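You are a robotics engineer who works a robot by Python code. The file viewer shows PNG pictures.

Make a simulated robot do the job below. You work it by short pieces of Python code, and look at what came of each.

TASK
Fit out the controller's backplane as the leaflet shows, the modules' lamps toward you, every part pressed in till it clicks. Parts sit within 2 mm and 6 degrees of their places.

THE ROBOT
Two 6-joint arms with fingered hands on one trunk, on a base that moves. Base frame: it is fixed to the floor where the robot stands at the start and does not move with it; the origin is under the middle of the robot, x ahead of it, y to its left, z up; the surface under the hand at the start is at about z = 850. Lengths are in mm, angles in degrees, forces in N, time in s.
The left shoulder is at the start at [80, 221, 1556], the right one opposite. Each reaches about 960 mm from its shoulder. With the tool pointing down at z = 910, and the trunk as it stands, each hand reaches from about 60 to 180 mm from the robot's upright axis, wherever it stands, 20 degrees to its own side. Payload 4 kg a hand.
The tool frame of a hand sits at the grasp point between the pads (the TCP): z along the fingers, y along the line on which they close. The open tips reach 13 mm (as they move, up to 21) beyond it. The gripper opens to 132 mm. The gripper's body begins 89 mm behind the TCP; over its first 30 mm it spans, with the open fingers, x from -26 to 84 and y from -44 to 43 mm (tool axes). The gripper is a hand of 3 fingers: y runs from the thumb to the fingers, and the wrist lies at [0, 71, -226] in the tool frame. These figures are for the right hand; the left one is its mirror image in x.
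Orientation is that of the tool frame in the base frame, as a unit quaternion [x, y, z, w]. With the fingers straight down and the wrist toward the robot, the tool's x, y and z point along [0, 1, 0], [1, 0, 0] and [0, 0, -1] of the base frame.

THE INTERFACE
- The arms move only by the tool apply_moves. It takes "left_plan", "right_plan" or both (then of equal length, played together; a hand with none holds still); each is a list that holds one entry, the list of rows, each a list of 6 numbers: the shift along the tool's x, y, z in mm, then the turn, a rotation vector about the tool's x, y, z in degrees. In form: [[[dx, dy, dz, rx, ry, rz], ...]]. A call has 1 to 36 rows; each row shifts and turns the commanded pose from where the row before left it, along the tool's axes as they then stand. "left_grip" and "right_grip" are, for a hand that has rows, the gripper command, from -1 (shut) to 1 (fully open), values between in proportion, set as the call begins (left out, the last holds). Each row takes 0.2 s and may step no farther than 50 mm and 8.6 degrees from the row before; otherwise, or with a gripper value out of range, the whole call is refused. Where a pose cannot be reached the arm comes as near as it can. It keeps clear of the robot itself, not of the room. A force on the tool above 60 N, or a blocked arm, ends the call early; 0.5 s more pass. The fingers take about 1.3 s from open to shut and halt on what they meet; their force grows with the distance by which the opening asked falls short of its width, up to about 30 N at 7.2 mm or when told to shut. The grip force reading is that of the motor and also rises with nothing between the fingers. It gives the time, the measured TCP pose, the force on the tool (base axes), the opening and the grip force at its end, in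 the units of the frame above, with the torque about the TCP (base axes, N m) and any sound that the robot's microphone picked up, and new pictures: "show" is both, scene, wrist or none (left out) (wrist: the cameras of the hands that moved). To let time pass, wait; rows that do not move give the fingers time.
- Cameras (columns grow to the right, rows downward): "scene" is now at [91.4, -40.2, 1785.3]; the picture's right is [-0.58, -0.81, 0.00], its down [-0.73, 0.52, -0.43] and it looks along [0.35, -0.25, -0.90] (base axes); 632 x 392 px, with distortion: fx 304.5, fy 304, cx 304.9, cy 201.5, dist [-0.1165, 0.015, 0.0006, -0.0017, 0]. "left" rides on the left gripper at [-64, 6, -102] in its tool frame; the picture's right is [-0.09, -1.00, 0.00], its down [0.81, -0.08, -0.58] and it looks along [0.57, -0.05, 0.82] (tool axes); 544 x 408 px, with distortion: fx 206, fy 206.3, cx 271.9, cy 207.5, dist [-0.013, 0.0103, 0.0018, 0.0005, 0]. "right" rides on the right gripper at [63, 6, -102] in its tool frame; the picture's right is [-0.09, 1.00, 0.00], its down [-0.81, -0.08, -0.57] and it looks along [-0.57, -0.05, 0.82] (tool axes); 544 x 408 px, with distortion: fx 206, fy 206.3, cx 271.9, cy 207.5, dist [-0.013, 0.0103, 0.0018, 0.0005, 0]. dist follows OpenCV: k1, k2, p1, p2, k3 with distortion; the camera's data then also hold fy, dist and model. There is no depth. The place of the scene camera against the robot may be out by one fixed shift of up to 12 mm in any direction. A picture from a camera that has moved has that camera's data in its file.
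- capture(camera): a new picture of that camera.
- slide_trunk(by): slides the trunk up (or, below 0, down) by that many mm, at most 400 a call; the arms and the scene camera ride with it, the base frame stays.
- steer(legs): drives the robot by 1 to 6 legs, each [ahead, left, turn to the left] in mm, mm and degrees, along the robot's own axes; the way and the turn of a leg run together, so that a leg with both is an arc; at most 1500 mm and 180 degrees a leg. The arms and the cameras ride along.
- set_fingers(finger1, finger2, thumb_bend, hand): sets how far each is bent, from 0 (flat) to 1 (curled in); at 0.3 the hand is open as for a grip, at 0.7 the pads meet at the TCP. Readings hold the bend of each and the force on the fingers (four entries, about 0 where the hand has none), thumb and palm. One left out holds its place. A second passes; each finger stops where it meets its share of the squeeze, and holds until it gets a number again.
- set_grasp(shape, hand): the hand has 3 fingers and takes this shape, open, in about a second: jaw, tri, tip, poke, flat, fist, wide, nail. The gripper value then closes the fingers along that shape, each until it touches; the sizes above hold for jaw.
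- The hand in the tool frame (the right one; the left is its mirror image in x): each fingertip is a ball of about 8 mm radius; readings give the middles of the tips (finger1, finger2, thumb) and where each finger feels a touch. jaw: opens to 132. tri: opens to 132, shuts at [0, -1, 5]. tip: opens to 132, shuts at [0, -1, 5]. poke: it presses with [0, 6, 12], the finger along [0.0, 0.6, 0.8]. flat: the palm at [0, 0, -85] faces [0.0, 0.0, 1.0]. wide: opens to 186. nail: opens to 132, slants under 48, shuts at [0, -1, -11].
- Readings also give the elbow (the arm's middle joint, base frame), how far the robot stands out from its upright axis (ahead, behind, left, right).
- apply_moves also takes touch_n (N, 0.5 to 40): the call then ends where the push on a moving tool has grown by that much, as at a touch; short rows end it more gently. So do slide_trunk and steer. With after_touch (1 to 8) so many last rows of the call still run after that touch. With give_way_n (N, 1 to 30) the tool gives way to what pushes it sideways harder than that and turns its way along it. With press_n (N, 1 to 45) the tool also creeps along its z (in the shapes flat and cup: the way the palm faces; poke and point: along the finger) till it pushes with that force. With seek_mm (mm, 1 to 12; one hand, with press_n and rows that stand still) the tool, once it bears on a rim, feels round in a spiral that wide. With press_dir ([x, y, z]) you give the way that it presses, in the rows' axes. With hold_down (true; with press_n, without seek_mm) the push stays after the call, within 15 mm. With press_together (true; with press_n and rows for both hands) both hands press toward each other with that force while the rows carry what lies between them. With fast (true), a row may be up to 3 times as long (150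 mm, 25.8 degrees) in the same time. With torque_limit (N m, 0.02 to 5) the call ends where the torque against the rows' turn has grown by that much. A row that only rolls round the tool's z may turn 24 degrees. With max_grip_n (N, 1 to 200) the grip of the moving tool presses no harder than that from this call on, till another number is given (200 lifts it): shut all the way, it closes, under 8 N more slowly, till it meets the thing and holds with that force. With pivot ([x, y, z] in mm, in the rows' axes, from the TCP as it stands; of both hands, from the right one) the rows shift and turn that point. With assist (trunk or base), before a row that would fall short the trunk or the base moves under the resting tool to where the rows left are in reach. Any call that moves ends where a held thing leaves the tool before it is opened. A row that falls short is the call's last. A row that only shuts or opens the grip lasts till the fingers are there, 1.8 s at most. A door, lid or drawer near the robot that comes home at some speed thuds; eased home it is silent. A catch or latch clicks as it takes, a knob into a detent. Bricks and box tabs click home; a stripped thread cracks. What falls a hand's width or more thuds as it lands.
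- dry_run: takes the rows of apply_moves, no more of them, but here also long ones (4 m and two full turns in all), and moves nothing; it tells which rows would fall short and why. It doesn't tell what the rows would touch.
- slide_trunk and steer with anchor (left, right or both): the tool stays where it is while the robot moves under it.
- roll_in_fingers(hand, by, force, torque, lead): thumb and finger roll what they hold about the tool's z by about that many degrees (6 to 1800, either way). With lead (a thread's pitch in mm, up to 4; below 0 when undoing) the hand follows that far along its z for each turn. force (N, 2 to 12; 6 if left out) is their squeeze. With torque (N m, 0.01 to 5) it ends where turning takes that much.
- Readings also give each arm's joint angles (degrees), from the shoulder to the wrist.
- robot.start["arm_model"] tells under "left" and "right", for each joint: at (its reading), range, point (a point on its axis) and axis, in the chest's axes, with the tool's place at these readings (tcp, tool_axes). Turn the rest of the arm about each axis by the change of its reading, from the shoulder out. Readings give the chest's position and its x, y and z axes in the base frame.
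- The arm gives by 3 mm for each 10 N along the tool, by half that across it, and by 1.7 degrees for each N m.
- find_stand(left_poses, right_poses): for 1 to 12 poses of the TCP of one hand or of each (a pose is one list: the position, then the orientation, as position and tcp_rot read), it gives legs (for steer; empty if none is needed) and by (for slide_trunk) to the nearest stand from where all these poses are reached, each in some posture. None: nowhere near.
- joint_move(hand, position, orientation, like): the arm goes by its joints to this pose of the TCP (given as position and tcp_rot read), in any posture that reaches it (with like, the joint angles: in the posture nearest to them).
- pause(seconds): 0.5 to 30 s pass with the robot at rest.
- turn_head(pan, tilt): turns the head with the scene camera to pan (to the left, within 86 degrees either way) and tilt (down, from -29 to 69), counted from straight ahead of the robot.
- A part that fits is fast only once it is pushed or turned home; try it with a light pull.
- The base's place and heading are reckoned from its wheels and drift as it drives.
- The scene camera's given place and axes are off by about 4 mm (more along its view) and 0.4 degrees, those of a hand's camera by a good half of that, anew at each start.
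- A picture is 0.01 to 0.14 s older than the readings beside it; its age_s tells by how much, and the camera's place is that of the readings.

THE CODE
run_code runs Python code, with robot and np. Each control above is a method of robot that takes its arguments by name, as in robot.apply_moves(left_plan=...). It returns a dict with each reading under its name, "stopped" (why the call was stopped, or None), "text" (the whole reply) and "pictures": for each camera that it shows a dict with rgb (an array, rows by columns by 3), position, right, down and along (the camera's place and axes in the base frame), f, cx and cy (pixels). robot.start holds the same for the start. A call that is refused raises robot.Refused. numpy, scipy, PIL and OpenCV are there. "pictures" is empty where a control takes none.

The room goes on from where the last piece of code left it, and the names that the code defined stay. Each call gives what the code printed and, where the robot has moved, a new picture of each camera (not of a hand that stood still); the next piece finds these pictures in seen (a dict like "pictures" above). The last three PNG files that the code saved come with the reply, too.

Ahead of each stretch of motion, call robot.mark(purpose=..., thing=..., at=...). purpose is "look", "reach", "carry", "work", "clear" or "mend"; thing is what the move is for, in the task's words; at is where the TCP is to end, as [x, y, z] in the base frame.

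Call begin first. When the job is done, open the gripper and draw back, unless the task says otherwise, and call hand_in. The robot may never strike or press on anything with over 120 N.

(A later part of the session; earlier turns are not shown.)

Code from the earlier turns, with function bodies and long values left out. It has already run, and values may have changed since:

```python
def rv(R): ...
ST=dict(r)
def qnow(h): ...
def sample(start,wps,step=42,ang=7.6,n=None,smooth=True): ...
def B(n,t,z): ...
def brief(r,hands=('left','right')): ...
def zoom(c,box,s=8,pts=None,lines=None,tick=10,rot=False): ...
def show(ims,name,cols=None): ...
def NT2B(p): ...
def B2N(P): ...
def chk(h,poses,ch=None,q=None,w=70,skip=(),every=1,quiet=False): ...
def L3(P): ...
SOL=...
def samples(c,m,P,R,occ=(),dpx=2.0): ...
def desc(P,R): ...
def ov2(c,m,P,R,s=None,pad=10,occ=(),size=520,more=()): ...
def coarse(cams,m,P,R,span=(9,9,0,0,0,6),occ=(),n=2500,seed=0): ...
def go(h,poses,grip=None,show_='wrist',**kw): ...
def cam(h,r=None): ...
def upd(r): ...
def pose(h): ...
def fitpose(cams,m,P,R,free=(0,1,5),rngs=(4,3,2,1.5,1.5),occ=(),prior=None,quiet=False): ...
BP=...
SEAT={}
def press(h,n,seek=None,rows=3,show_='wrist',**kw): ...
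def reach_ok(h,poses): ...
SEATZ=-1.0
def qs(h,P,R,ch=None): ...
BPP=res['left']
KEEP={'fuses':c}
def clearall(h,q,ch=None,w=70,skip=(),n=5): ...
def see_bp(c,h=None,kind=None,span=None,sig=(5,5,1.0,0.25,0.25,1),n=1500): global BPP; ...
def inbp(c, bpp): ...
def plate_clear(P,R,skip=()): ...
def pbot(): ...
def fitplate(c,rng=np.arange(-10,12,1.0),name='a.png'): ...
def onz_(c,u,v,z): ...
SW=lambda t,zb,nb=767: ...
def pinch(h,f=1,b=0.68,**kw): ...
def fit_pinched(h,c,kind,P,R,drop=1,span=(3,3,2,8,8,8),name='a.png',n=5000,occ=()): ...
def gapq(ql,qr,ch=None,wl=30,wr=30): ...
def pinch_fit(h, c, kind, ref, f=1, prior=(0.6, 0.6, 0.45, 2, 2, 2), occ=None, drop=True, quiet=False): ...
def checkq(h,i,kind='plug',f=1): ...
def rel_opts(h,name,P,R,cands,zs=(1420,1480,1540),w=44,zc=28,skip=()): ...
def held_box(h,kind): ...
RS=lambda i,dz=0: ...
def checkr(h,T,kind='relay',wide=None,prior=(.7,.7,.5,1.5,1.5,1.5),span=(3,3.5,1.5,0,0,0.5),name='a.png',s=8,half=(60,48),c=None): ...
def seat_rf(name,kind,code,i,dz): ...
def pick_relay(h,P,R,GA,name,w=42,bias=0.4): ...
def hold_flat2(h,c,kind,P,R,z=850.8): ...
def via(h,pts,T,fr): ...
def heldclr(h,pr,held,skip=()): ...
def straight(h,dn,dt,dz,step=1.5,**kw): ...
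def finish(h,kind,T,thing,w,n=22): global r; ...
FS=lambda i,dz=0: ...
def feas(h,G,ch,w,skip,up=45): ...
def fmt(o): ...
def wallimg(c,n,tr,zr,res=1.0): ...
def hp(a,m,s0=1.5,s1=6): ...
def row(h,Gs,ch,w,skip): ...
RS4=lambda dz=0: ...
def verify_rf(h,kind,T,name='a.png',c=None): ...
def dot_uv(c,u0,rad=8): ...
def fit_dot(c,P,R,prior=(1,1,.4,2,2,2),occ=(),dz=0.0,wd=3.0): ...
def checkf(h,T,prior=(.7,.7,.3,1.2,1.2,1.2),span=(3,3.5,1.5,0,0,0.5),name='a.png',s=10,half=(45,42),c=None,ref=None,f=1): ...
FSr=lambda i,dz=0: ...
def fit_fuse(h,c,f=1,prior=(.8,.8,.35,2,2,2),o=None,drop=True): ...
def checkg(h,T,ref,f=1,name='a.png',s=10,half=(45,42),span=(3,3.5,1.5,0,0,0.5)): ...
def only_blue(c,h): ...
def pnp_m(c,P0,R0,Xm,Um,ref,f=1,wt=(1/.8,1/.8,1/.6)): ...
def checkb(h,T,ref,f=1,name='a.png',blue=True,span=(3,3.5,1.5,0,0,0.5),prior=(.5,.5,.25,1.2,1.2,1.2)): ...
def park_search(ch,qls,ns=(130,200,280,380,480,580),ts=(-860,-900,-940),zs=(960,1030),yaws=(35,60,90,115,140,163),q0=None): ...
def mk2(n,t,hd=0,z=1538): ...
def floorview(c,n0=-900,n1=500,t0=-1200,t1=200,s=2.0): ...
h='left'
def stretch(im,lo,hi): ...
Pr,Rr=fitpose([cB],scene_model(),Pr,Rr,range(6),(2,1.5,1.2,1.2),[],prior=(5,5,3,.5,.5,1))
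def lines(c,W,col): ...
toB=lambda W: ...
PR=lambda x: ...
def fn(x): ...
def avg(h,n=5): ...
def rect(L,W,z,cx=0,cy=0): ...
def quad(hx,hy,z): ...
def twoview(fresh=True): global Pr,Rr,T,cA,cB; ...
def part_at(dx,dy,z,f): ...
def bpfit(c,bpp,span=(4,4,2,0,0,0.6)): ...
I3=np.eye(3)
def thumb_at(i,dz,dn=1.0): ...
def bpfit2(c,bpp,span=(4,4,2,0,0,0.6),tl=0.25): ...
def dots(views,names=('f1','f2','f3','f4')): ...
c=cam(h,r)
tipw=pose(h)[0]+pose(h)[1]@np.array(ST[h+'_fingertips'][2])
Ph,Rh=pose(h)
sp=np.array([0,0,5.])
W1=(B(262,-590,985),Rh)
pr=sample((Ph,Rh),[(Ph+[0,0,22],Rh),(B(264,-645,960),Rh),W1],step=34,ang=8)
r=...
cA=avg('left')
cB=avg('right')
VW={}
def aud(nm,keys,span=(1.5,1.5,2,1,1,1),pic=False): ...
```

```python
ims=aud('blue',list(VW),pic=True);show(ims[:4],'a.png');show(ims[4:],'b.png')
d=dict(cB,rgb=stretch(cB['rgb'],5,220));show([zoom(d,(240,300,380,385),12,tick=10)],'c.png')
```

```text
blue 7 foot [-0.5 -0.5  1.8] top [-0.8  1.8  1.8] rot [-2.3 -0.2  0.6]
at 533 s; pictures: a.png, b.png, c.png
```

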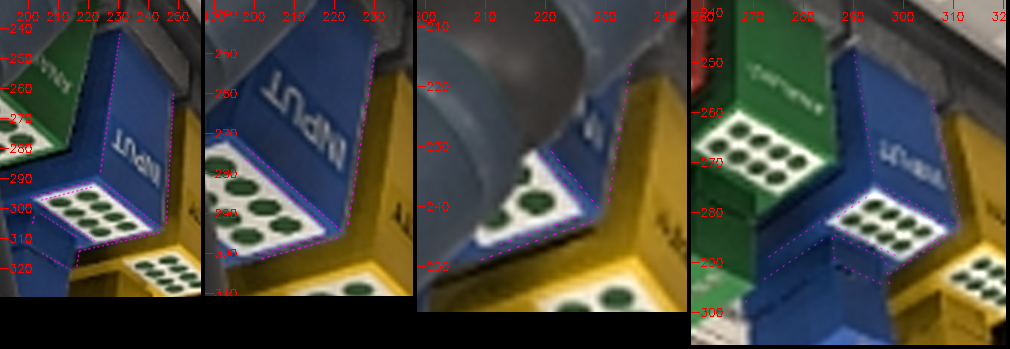

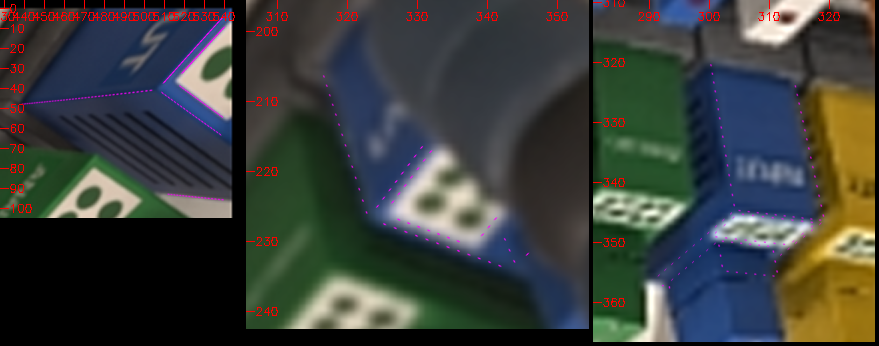

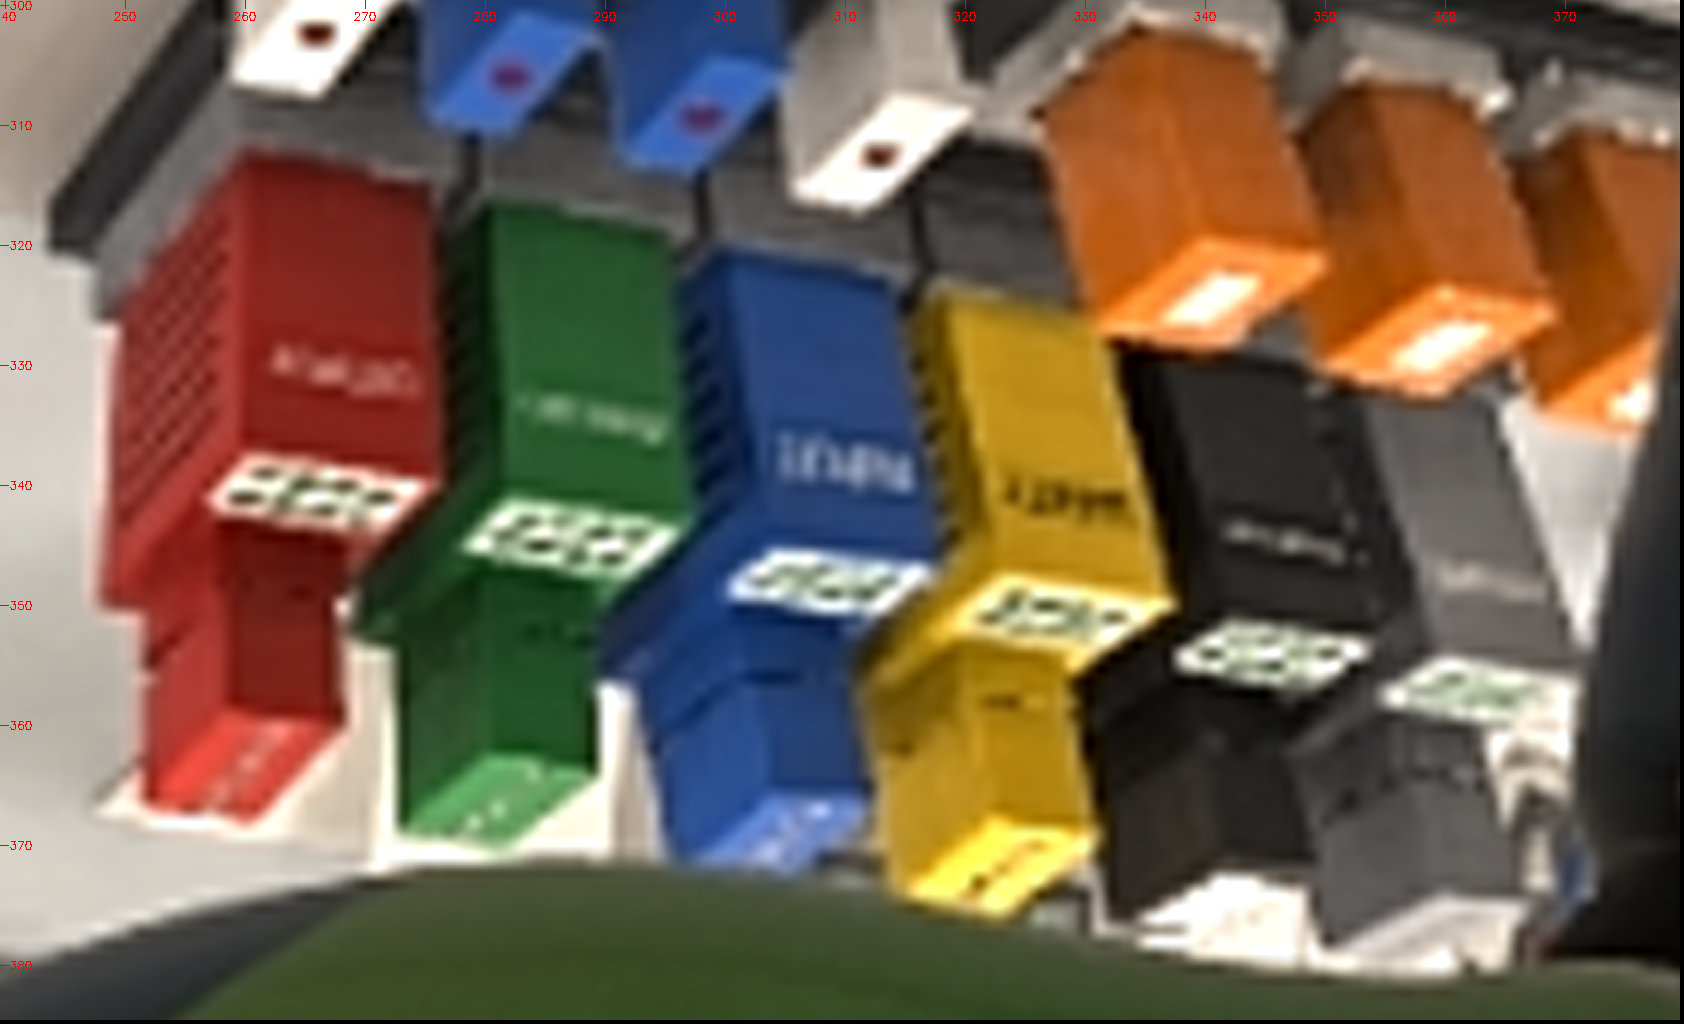

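```python
print(SOL['plug']['boxes'],SOL['module']['boxes'])
def thumb_bp(x,y,z):
    Ph,Rh=pose(h);tip=np.array(ST[h+'_fingertips'][2])
    return BPP[0]+BPP[1]@np.array([x,y,z+8.])-Rh@tip,Rh
ZT=66.3+2.2+23.2;Ph,Rh=pose(h)
G=thumb_bp(8.0,-18.0,ZT+4.5)
pr=sample((Ph,Rh),[(G[0]+NT2B(np.array([-25,12,24.])),Rh),(G[0]+[0,0,7],Rh),G],step=30)+[G]
chk(h,pr+[(G[0]-[0,0,7],Rh)],w=60,skip=('pblue',));print(clearall(h,qs(h,G[0]-[0,0,7],Rh)[0],w=60,skip=('pblue',),n=8),gapq(qs(h,*G)[0],qnow('right'),wl=60,wr=75)[:3])
ok=reach_ok(h,pr+[(G[0]-[0,0,12],Rh)]);print(ok)
```

```text
[(array([-15.8,  -8.8,   7.6]), array([15.8,  8.8, 23.2])), (array([-13.,  -6.,   0.]), array([13. ,  6. ,  7.6]))] [(array([-28. , -14.9,   0. ]), array([28. , 14.9, 51.6])), (array([-7.2, -9.2, 51.6]), array([25.2,  9.2, 59.2]))]
0 [ 287.8 -606.1  985.5] [ -48.6   -6.8  111.5  -39.3  -97.2 -101.7] e0.0 53 finger-yellow
1 [ 310.8 -621.4  985.2] [ -46.2   -3.2  107.8  -38.9  -95.7 -103.4] e0.0 38 finger-pyellow
2 [ 334.5 -634.4  981.4] [ -43.8    0.1  103.6  -38.4  -93.5 -104.7] e0.0 33 finger-pyellow
3 [ 347.6 -640.3  960.9] [ -42.5    1.5   98.5  -38.1  -89.9 -103.4] e0.0 22 finger-blue
4 [ 347.6 -640.3  960.9] [ -42.5    1.5   98.5  -38.1  -89.9 -103.4] e0.0 22 finger-blue
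5 [ 347.6 -640.3  953.9] [ -42.5    1.5   97.4  -38.2  -89.  -102.7] e0.0 15 finger-blue
worst (15.2, 'finger-blue', 5) max e 0.0 min margin 13
['finger-blue 15', 'finger-pyellow 21', 'finger-yellow 24', 'finger-pgreen 26', 'finger-green 28', 'finger-red 44', 'finger-r4 44', 'finger-f1 47'] (162, 'wrist', 'wrist')
True
at 533 s; pictures: scene
```

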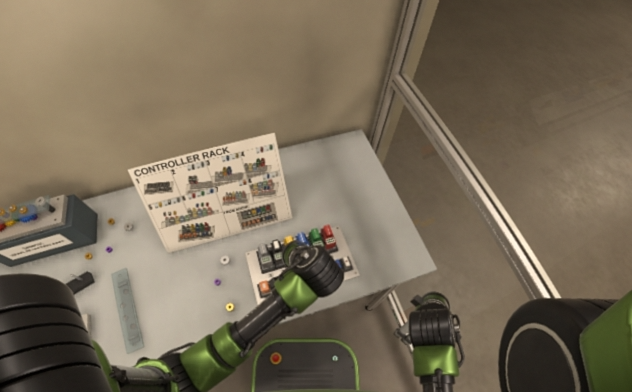

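```python
co=BPP[1].T@Rh@(np.array([-4.8,-30.4,14.0])-np.array([-0.7,-26.4,4.6]));print(co)
G=thumb_bp(8.5-co[0]*0.7,-17.6-co[1]*0.7-0.5,ZT+5.5)
pr=sample((Ph,Rh),[(G[0]+NT2B(np.array([-25,12,24.])),Rh),(G[0]+[0,0,7],Rh),G],step=30)+[G]
robot.mark(purpose='reach',thing='blue plug',at=L3(G[0]))
r=go(h,pr);cA=avg('left');m,oc=see_bp(cA,span=(3,3,1.5,0,0,.4))
def thumb_in_bp(): return BPP[1].T@(pose(h)[0]+pose(h)[1]@np.array(ST[h+'_fingertips'][2])-BPP[0])-[0,0,8]
print(thumb_in_bp())
KEEP['aud19']=(cA,BPP,None);VW['aud19']=inbp(cA,bpfit2(cA,BPP))
show([zoom(cA,(220,90,420,290),5,tick=20)],'a.png')
for nm in ('blue','pblue','yellow','pyellow'): aud(nm,list(VW),span=(2,3,2,2,2,1))
```

```text
[ 2.4  4.8 -9.6]
t 534.5 stopped: None
left pos [  85.3 -726.2  959.6] F [-0.6  0.2  0.3] w 59.8 gf 0.0 q [ -44.     1.4   98.8  -38.5  -90.8 -102.3]
  > left joints allow a turn about the tool's z of: [60.0, -40.0]
  nt [ 343.  -645.3  959.9] err [-3.4 -1.5 -2. ] rot err [0.02, 0.08, 0.03]
fit d [0.06, -0.16, 0.03, -0.15, -0.08, -0.04] sd [0.06, 0.07, 0.1, 0.07, 0.07, 0.03] n 2918 med|res| 0.14
  bp nt [377.96, -610.36, 850.04] yaw -0.2 tilt(n,t) [-0.1, 0.2]
[  3.3 -22.5  96.2]
blue 8 foot [-0.6 -0.5  1.7] top [-0.6  1.8  1.7] rot [-2.2 -0.1  0.5]
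pblue 3 foot [-0.4  1.8  2. ] top [-1.4  2.4  2. ] rot [-1.3 -2.6 -0.2]
yellow 7 foot [-0.   0.6  1.2] top [-0.4  0.2  1.2] rot [ 0.4 -0.4  0.7]
pyellow 5 foot [-0.1  0.2  1.4] top [-1.3 -0.2  1.3] rot [ 1.  -3.   2.3]
at 534 s; pictures: scene, left, a.png
```

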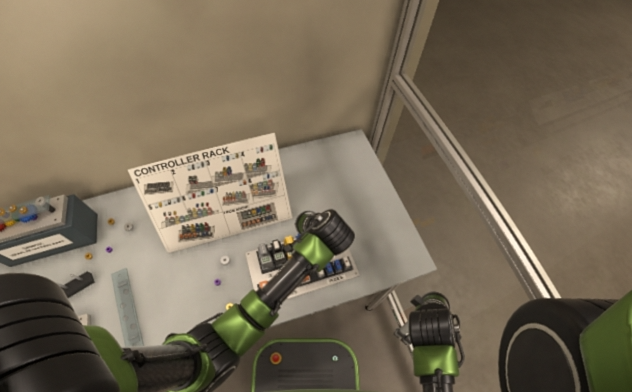

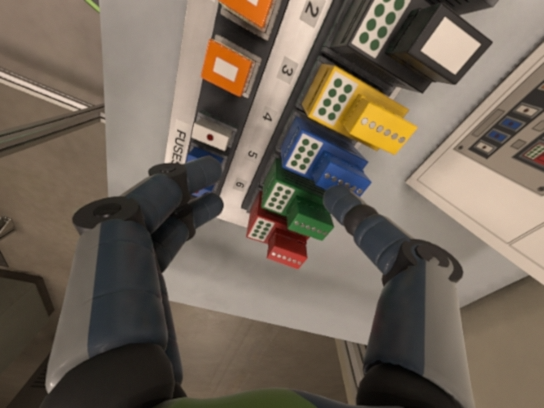

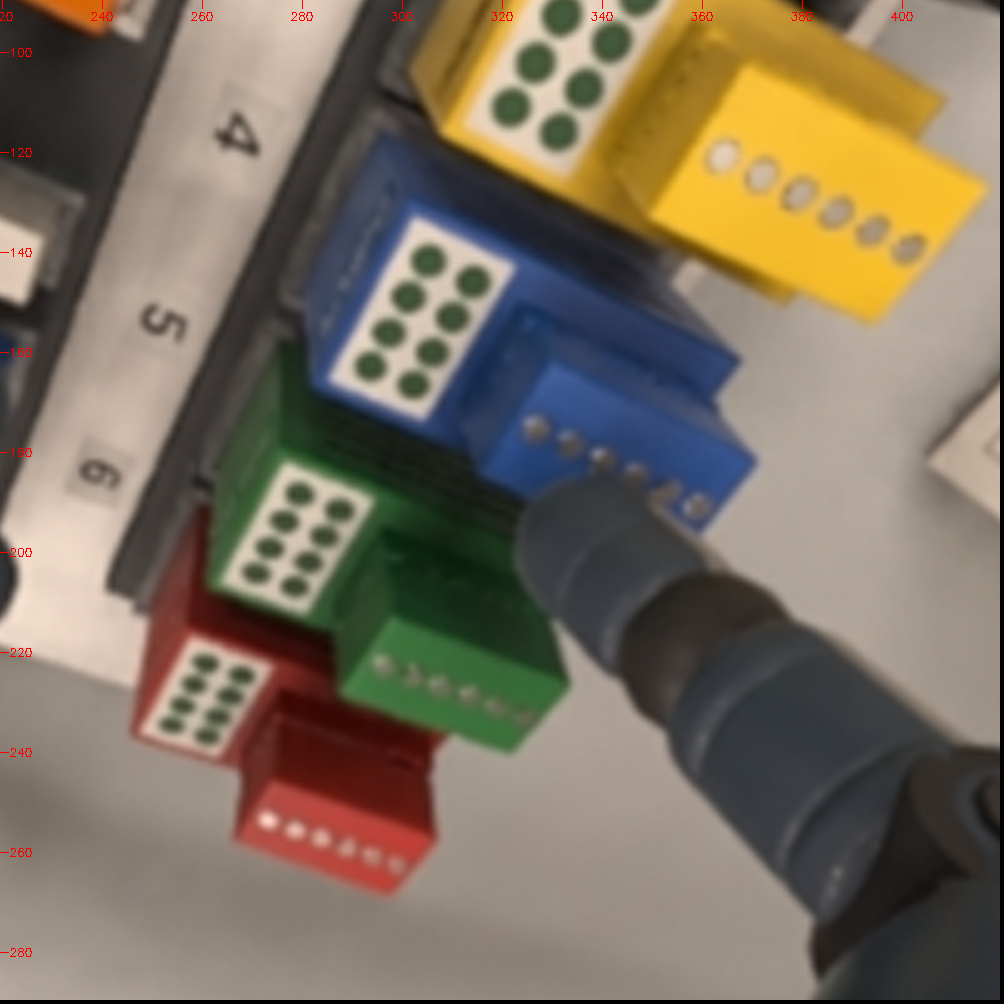

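```python
robot.mark(purpose='work',thing='blue plug',at=L3(pose(h)[0]+NT2B(np.array([0,-2.5,-5.]))))
Ph,Rh=pose(h);dn_=[float(v) for v in Rh.T@np.array([0,0,-1.])];st=Rh.T@NT2B(np.array([0,-0.6,0.]))
rows=[[0.]*6]*4+[[float(st[0]),float(st[1]),float(st[2]),0,0,0]]*4+[[0.]*6]*2
r=upd(robot.apply_moves(left_plan=[rows],press_n=20,press_dir=dn_,show='wrist'));brief(r,(h,))
print(B2N(pose(h)[0]-Ph),B2N(np.array(r['left_force'])),r['left_finger forces'],r['left_touch'],r['left_fingertips'])
cA=avg('left');cB=avg('right');m,oc=see_bp(cA,span=(3,3,1.5,0,0,.4));print(thumb_in_bp())
V2={'a':inbp(cA,bpfit2(cA,BPP)),'b':inbp(cB,bpfit2(cB,(Pr,Rr)))};VW_old=VW;VW=V2
for nm in ('blue','pblue','green','pgreen','yellow','pyellow'): aud(nm,list(VW),span=(2,3,2,2,2,1))
show([zoom(cA,(220,90,420,290),5,tick=20)],'a.png')
show([zoom(dict(cB,rgb=stretch(cB['rgb'],5,220)),(240,300,380,385),12,tick=10)],'c.png')
```

```text
t 536.7 stopped: None
left pos [  84.9 -727.2  952.3] F [-0.6  2.7 20.6] w 59.7 gf 0.0 q [ -45.     1.6   96.8  -40.3  -89.7 -100.2]
  > left joints allow a turn about the tool's z of: [60.0, -40.0]
[-0.5 -1.8 -7.2] [-1.5  2.3 20.6] [0.1, 0.0, 0.1, 0.0, 20.3, 0.0] [None, None, [-4.3, -43.1, 14.0]] [[-12.4, 36.4, 5.0], [11.5, 38.2, 5.1], [-0.1, -40.4, 4.3]]
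fit d [0.03, -0.08, 0.0, -0.09, -0.02, -0.02] sd [0.06, 0.06, 0.08, 0.06, 0.07, 0.03] n 2963 med|res| 0.17
  bp nt [377.2, -609.91, 850.46] yaw -0.2 tilt(n,t) [-0.0, 0.1]
[  3.7 -24.1  90.6]
blue 2 foot [-0.9 -0.   1. ] top [-0.1  0.2  1. ] rot [-0.3  0.8 -0. ]
pblue 2 foot [-0.7  0.   1.2] top [-0.7  0.5  1.2] rot [-1.3 -0.1  0.1]
green 2 foot [-0.4 -1.3  1.3] top [-0.2 -0.2  1.3] rot [-1.1  0.2 -0.6]
pgreen 2 foot [ 0.  -1.4  0.8] top [-0.2 -0.9  0.8] rot [-1.2 -0.5 -0.2]
yellow 2 foot [-1.  -0.1  1.8] top [-0.5  0.4  1.8] rot [-0.4  0.5  0.2]
pyellow 1 foot [-0.2  0.1  1.1] top [-1.3 -0.2  1. ] rot [ 0.8 -2.6  2.2]
at 537 s; pictures: scene, left, a.png, c.png
```

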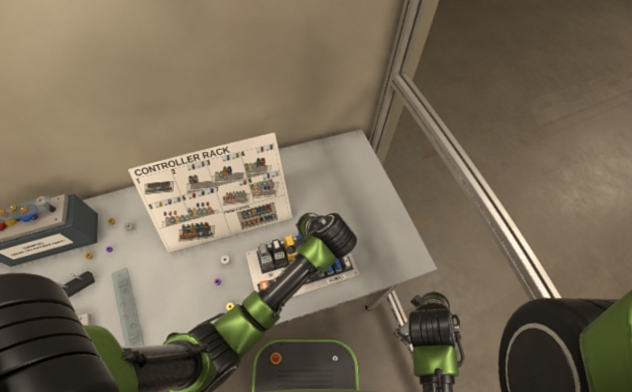

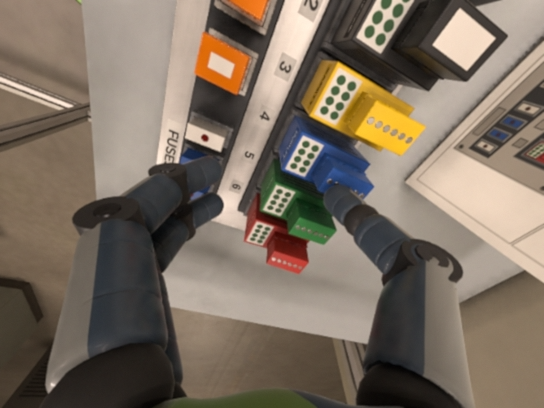

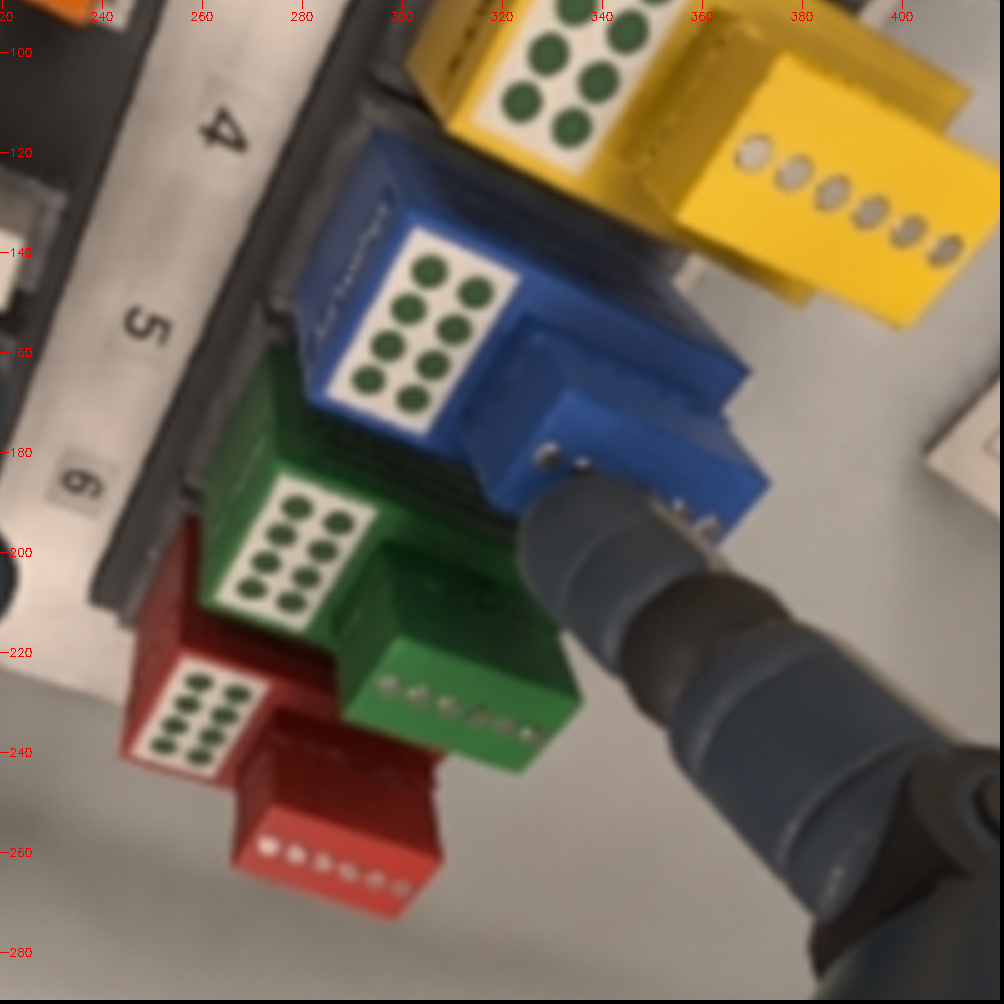

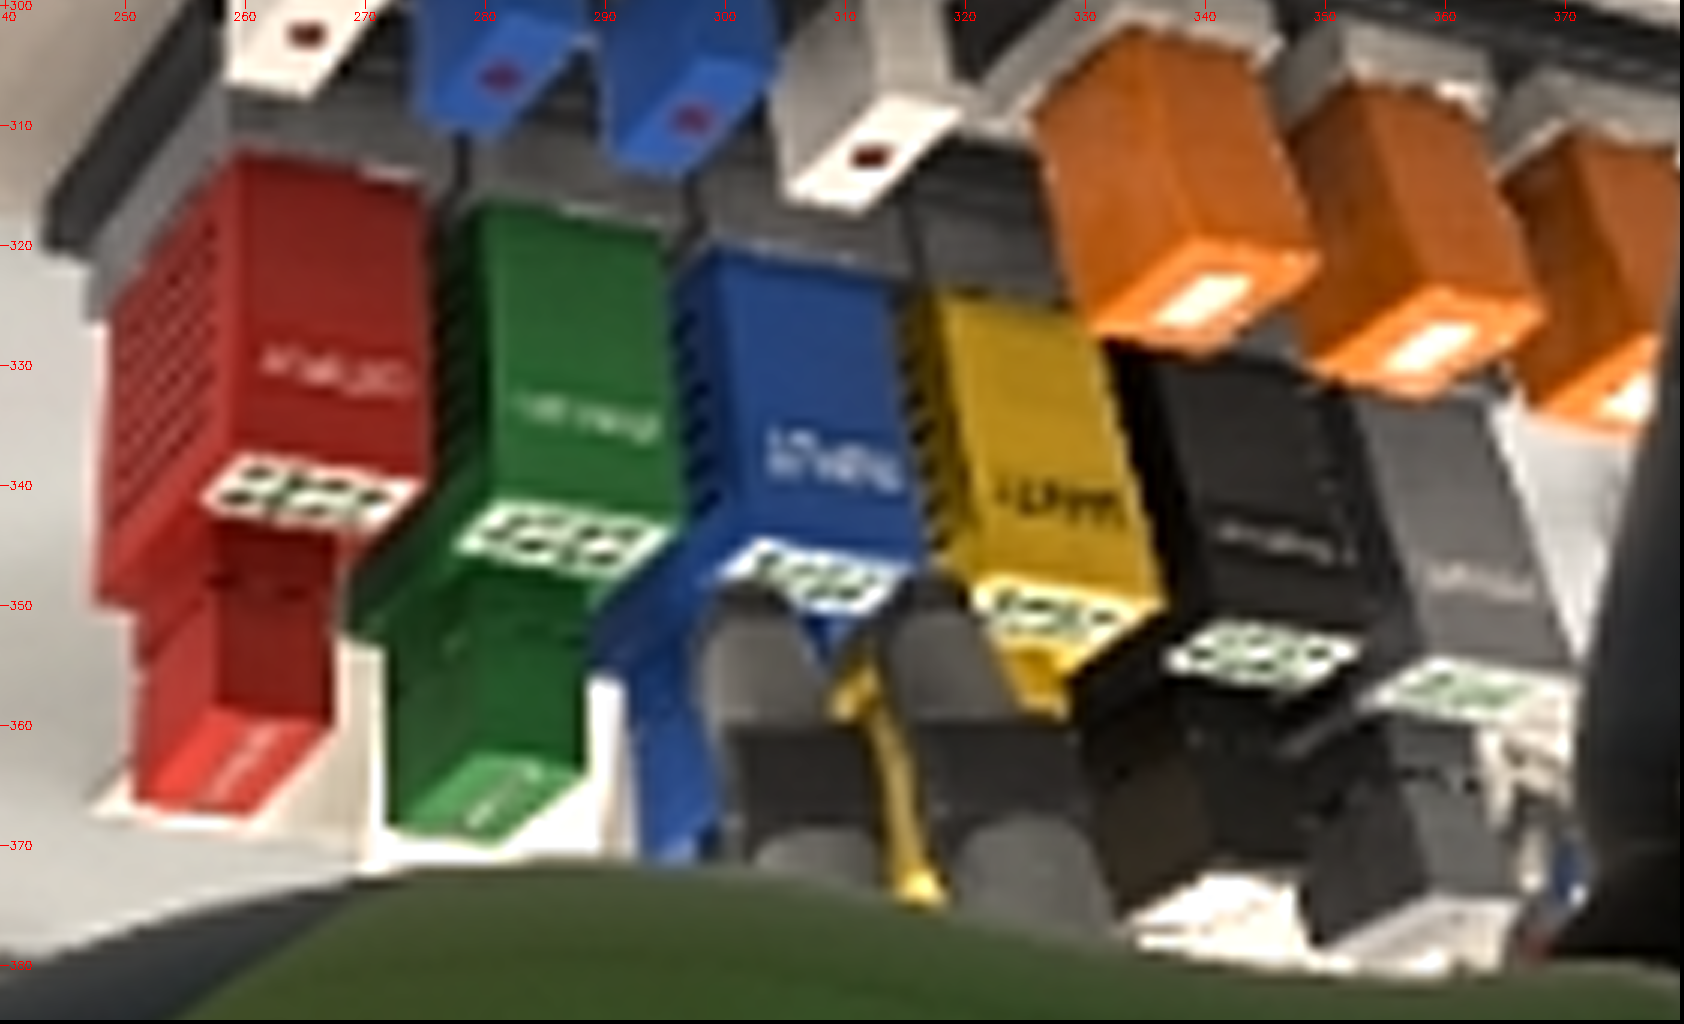

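```python
Ph,Rh=pose(h);sp=np.array([0,0,7.])
END=(B(215,-420,990),Rh)
pr=[(Ph+[0,0,6],Rh)]+sample((Ph+[0,0,6],Rh),[(Ph+[0,0,24],Rh),(B(315,-600,992),Rh),END],step=42,ang=8)
chk(h,pr,w=60,skip=('pblue',))
robot.mark(purpose='clear',thing='blue plug',at=L3(END[0]))
if reach_ok(h,pr):
    r=go(h,[(p+sp,R_) for p,R_ in pr])
cA=avg('left');cB=avg('right');m,oc=see_bp(cA,span=(4,4,2,0,0,.5))
VW={'a':inbp(cA,bpfit2(cA,BPP)),'b':inbp(cB,bpfit2(cB,(Pr,Rr)))}
for nm in SEAT:
    try: aud(nm,list(VW),span=(1.5,2,2,1.5,1.5,1))
    except Exception as e: print(nm,'not seen')
scs=[robot.capture(camera='scene')['pictures']['scene'] for _ in range(5)];sc=dict(scs[0]);sc['rgb']=np.mean([np.asarray(x['rgb']).astype(float) for x in scs],0)
show([zoom(sc,(120,125,375,315),6,tick=0)],'a.png')
show([zoom(dict(cB,rgb=stretch(cB['rgb'],5,220)),(240,265,385,385),11,tick=10)],'c.png')
```

```text
0 [ 342.5 -647.1  958.7] [ -44.5    2.    96.9  -40.1  -90.  -101. ] e0.0 21 finger-blue
1 [ 333.1 -631.1  987.2] [ -44.7   -0.4  104.4  -40.3  -94.  -104.2] e0.0 38 finger-pyellow
2 [ 313.  -596.5  992. ] [ -45.    -6.3  111.4  -40.4  -95.  -104.7] e0.0 43 finger-pyellow
3 [ 293.  -561.4  992. ] [ -45.4  -12.5  117.2  -40.4  -94.9 -104.1] e0.0 54 finger-pblack
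4 [ 273.2 -526.2  991.9] [ -45.8  -18.9  122.4  -40.4  -94.3 -103. ] e0.0 66 finger-grey
5 [ 253.6 -490.9  991.5] [ -46.3  -25.5  126.9  -40.4  -93.1 -101.2] e0.0 76 finger-r1
6 [ 234.2 -455.5  990.9] [-47.1 -32.4 130.7 -40.5 -91.2 -98.7] e0.0 82 finger-r1
7 [ 215. -420.  990.] [-48.1 -39.4 133.7 -40.6 -88.8 -95.3] e0.0 101 finger-r1
worst (21.1, 'finger-blue', 0) max e 0.0 min margin 6
t 539.8 stopped: None
left pos [  51.1 -471.2  987.4] F [-0.9  0.2 -0.2] w 59.1 gf 0.0 q [-45.8 -39.6 134.2 -38.8 -87.5 -97.4]
  > left joints allow a turn about the tool's z of: [50.0, -40.0]
  nt [ 218.4 -419.6  987.3] err [ 3.4  0.4 -9.7] rot err [-0.51, 1.68, -0.32]
fit d [0.18, 0.01, 0.06, 0.07, -0.21, 0.03] sd [0.17, 0.3, 0.21, 0.09, 0.12, 0.06] n 2051 med|res| 0.20
  bp nt [377.16, -609.81, 850.56] yaw -0.2 tilt(n,t) [-0.2, -0.1]
grey 1 foot [-1.4  1.   2.5] top [-1.2  1.2  2.5] rot [-0.2  0.2 -0.2]
black 2 foot [-0.1  1.2  0.9] top [0.3 1.  0.9] rot [0.2 0.4 0.8]
yellow 2 foot [ 0.5 -0.3  0.7] top [-0.7  0.5  0.7] rot [-0.8 -1.2 -0.1]
blue 2 foot [-0.4  0.2  1.2] top [-0.5  0.7  1.2] rot [-0.5 -0.1  0.6]
green 2 foot [-0.3 -0.2  1.3] top [-0.5  0.3  1.3] rot [-0.5 -0.2  0.9]
red 2 foot [-0.5 -1.2  1.1] top [-0.1  0.5  1.1] rot [-1.6  0.3  0.2]
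pgrey 0 foot [0. 0. 0.] top [0. 0. 0.] rot [0. 0. 0.]
pblack 1 foot [ 0.8  0.6 -0.1] top [ 1.1  0.8 -0.1] rot [-0.5  0.7 -0.5]
pyellow 1 foot [-0.5 -0.8  0.3] top [-1.  -1.   0.3] rot [ 0.5 -1.2 -1.7]
pgreen 2 foot [-0.  -1.3  0.5] top [-0.2 -1.   0.5] rot [-0.9 -0.3  0.4]
pblue 2 foot [-0.7 -0.1  0.5] top [-0.8  0.6  0.5] rot [-1.6 -0.4 -0.1]
pred 2 foot [ 0.4 -0.6  0.9] top [-0.5  0.1  0.9] rot [-1.7 -2.2 -0.2]
r1 1 foot [-0.3 -0.7  0. ] top [ 0.3 -0.3  0. ] rot [-0.7  0.9  0.2]
r2 1 foot [ 1.2 -2.6 -1. ] top [ 1.  -2.4 -1. ] rot [-0.3 -0.4  0.4]
r3 2 foot [-0.5  0.5  1.6] top [-0.4  0.6  1.6] rot [-0.2  0.2  0.7]
r4 2 foot [-0.3  0.   1.9] top [-0.3  1.3  1.8] rot [-2.1 -0.  -0.4]
f3 2 foot [ 0.7 -0.9  0.6] top [0.1 0.1 0.6] rot [-2.1 -1.2  0.1]
f2 2 foot [ 0.1 -0.8  0.7] top [-0.5  0.3  0.7] rot [-2.3 -1.2  0.6]
f1 2 foot [-0.2 -0.4  0.1] top [0.3 0.3 0.1] rot [-1.5  1.1  0.2]
f4 2 foot [ 1.2 -0.5  0.3] top [0.3 0.6 0.3] rot [-2.3 -1.9  1.2]
at 540 s; pictures: scene, left, a.png, c.png
```

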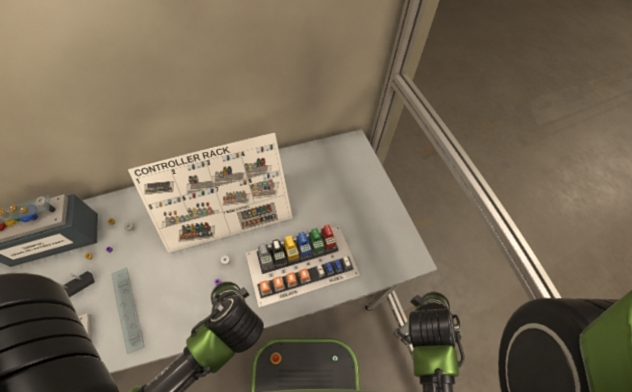

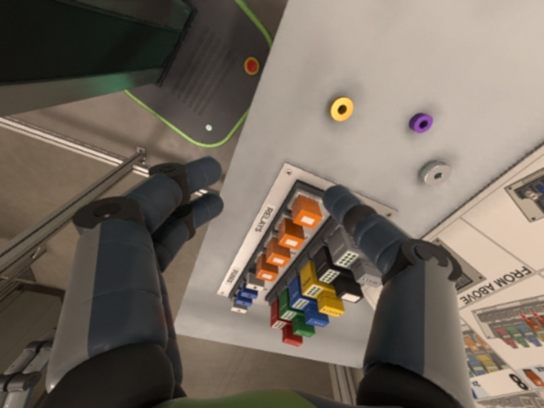

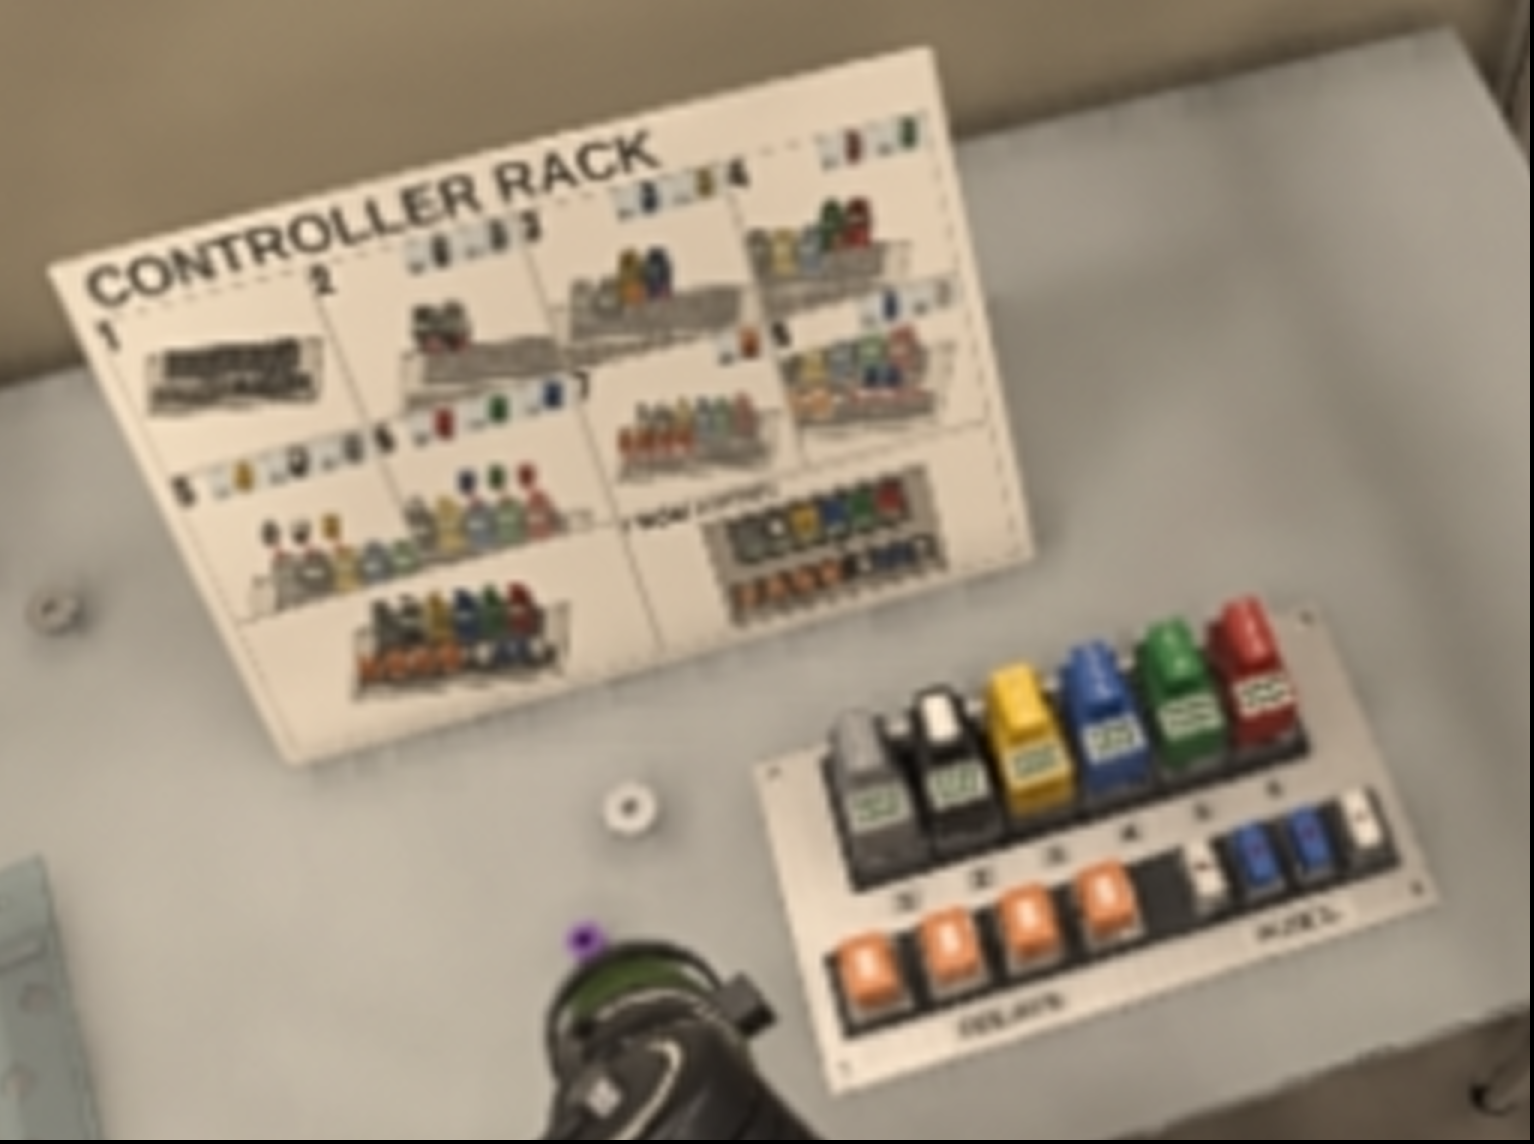

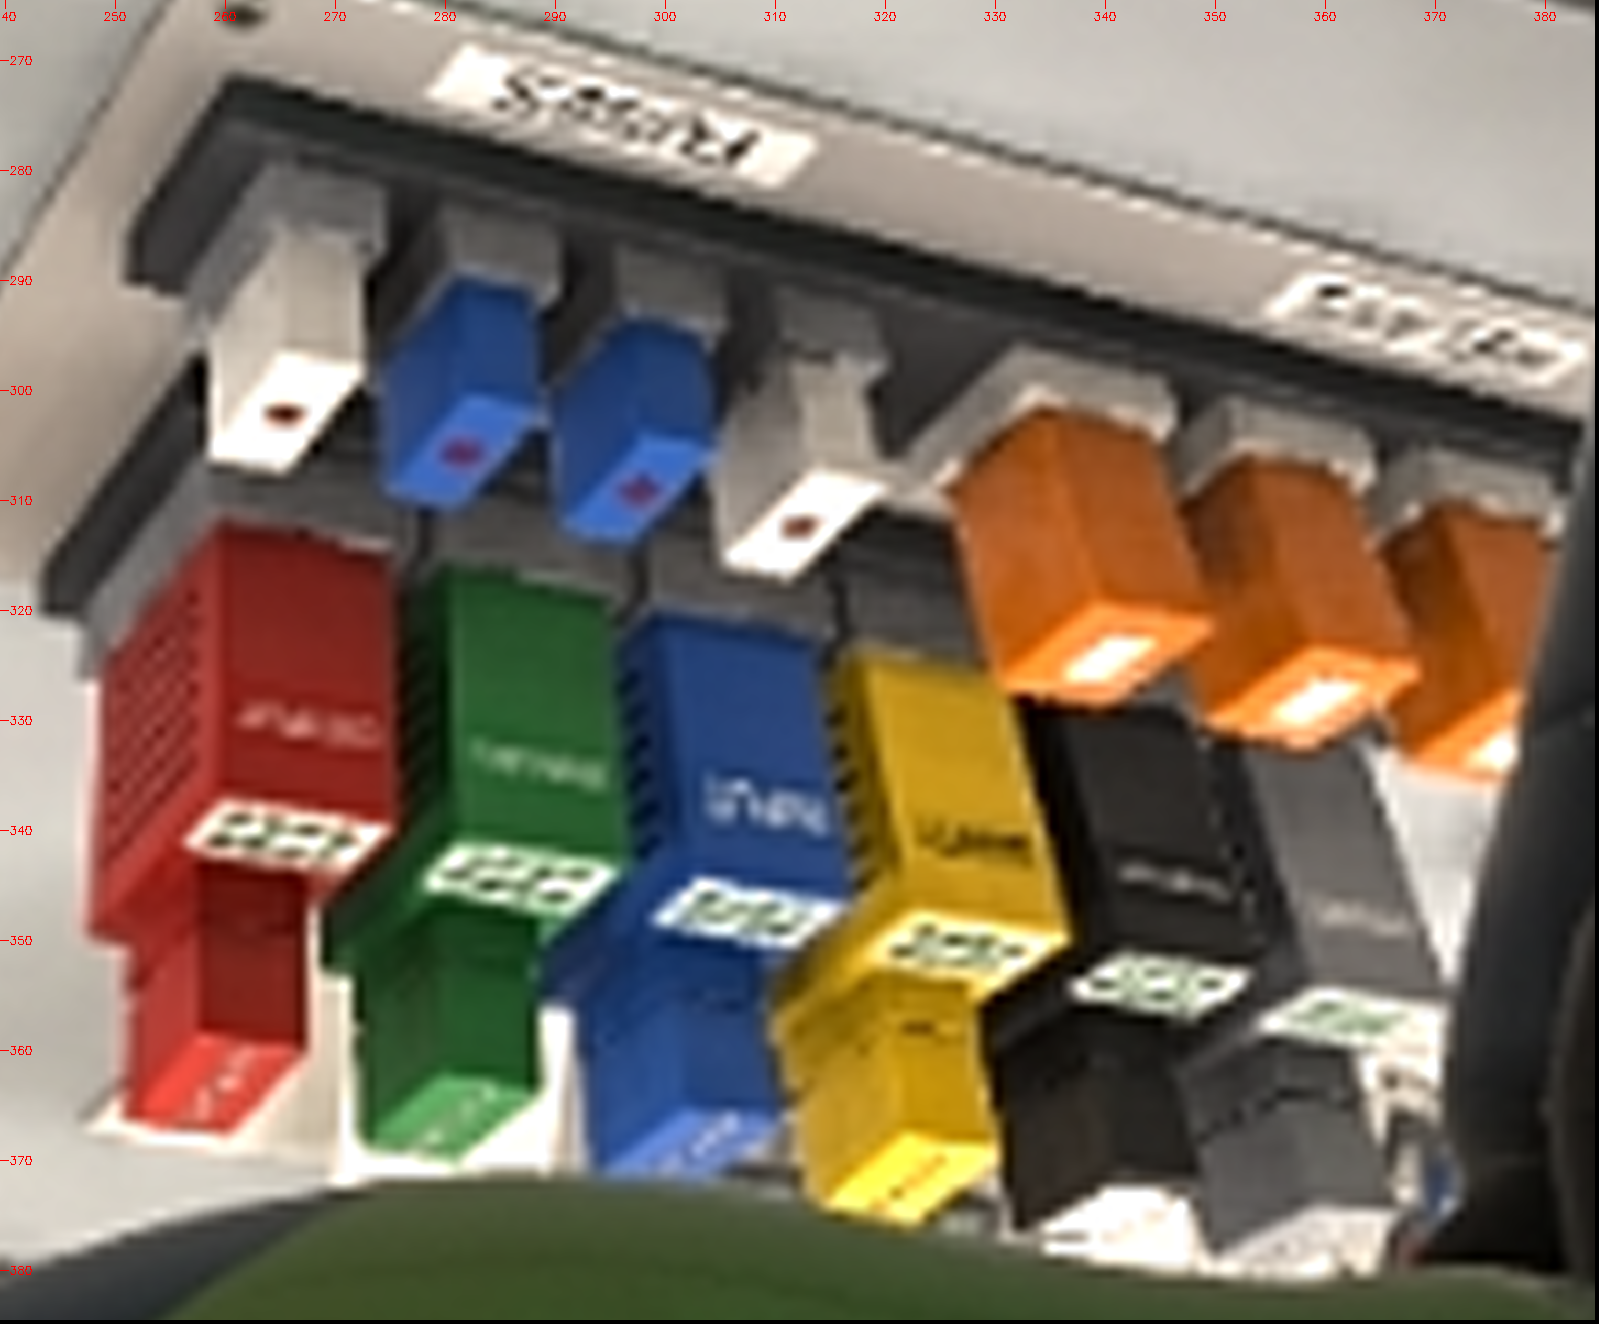

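Request:
hand_in()

```text
Handed in.
```

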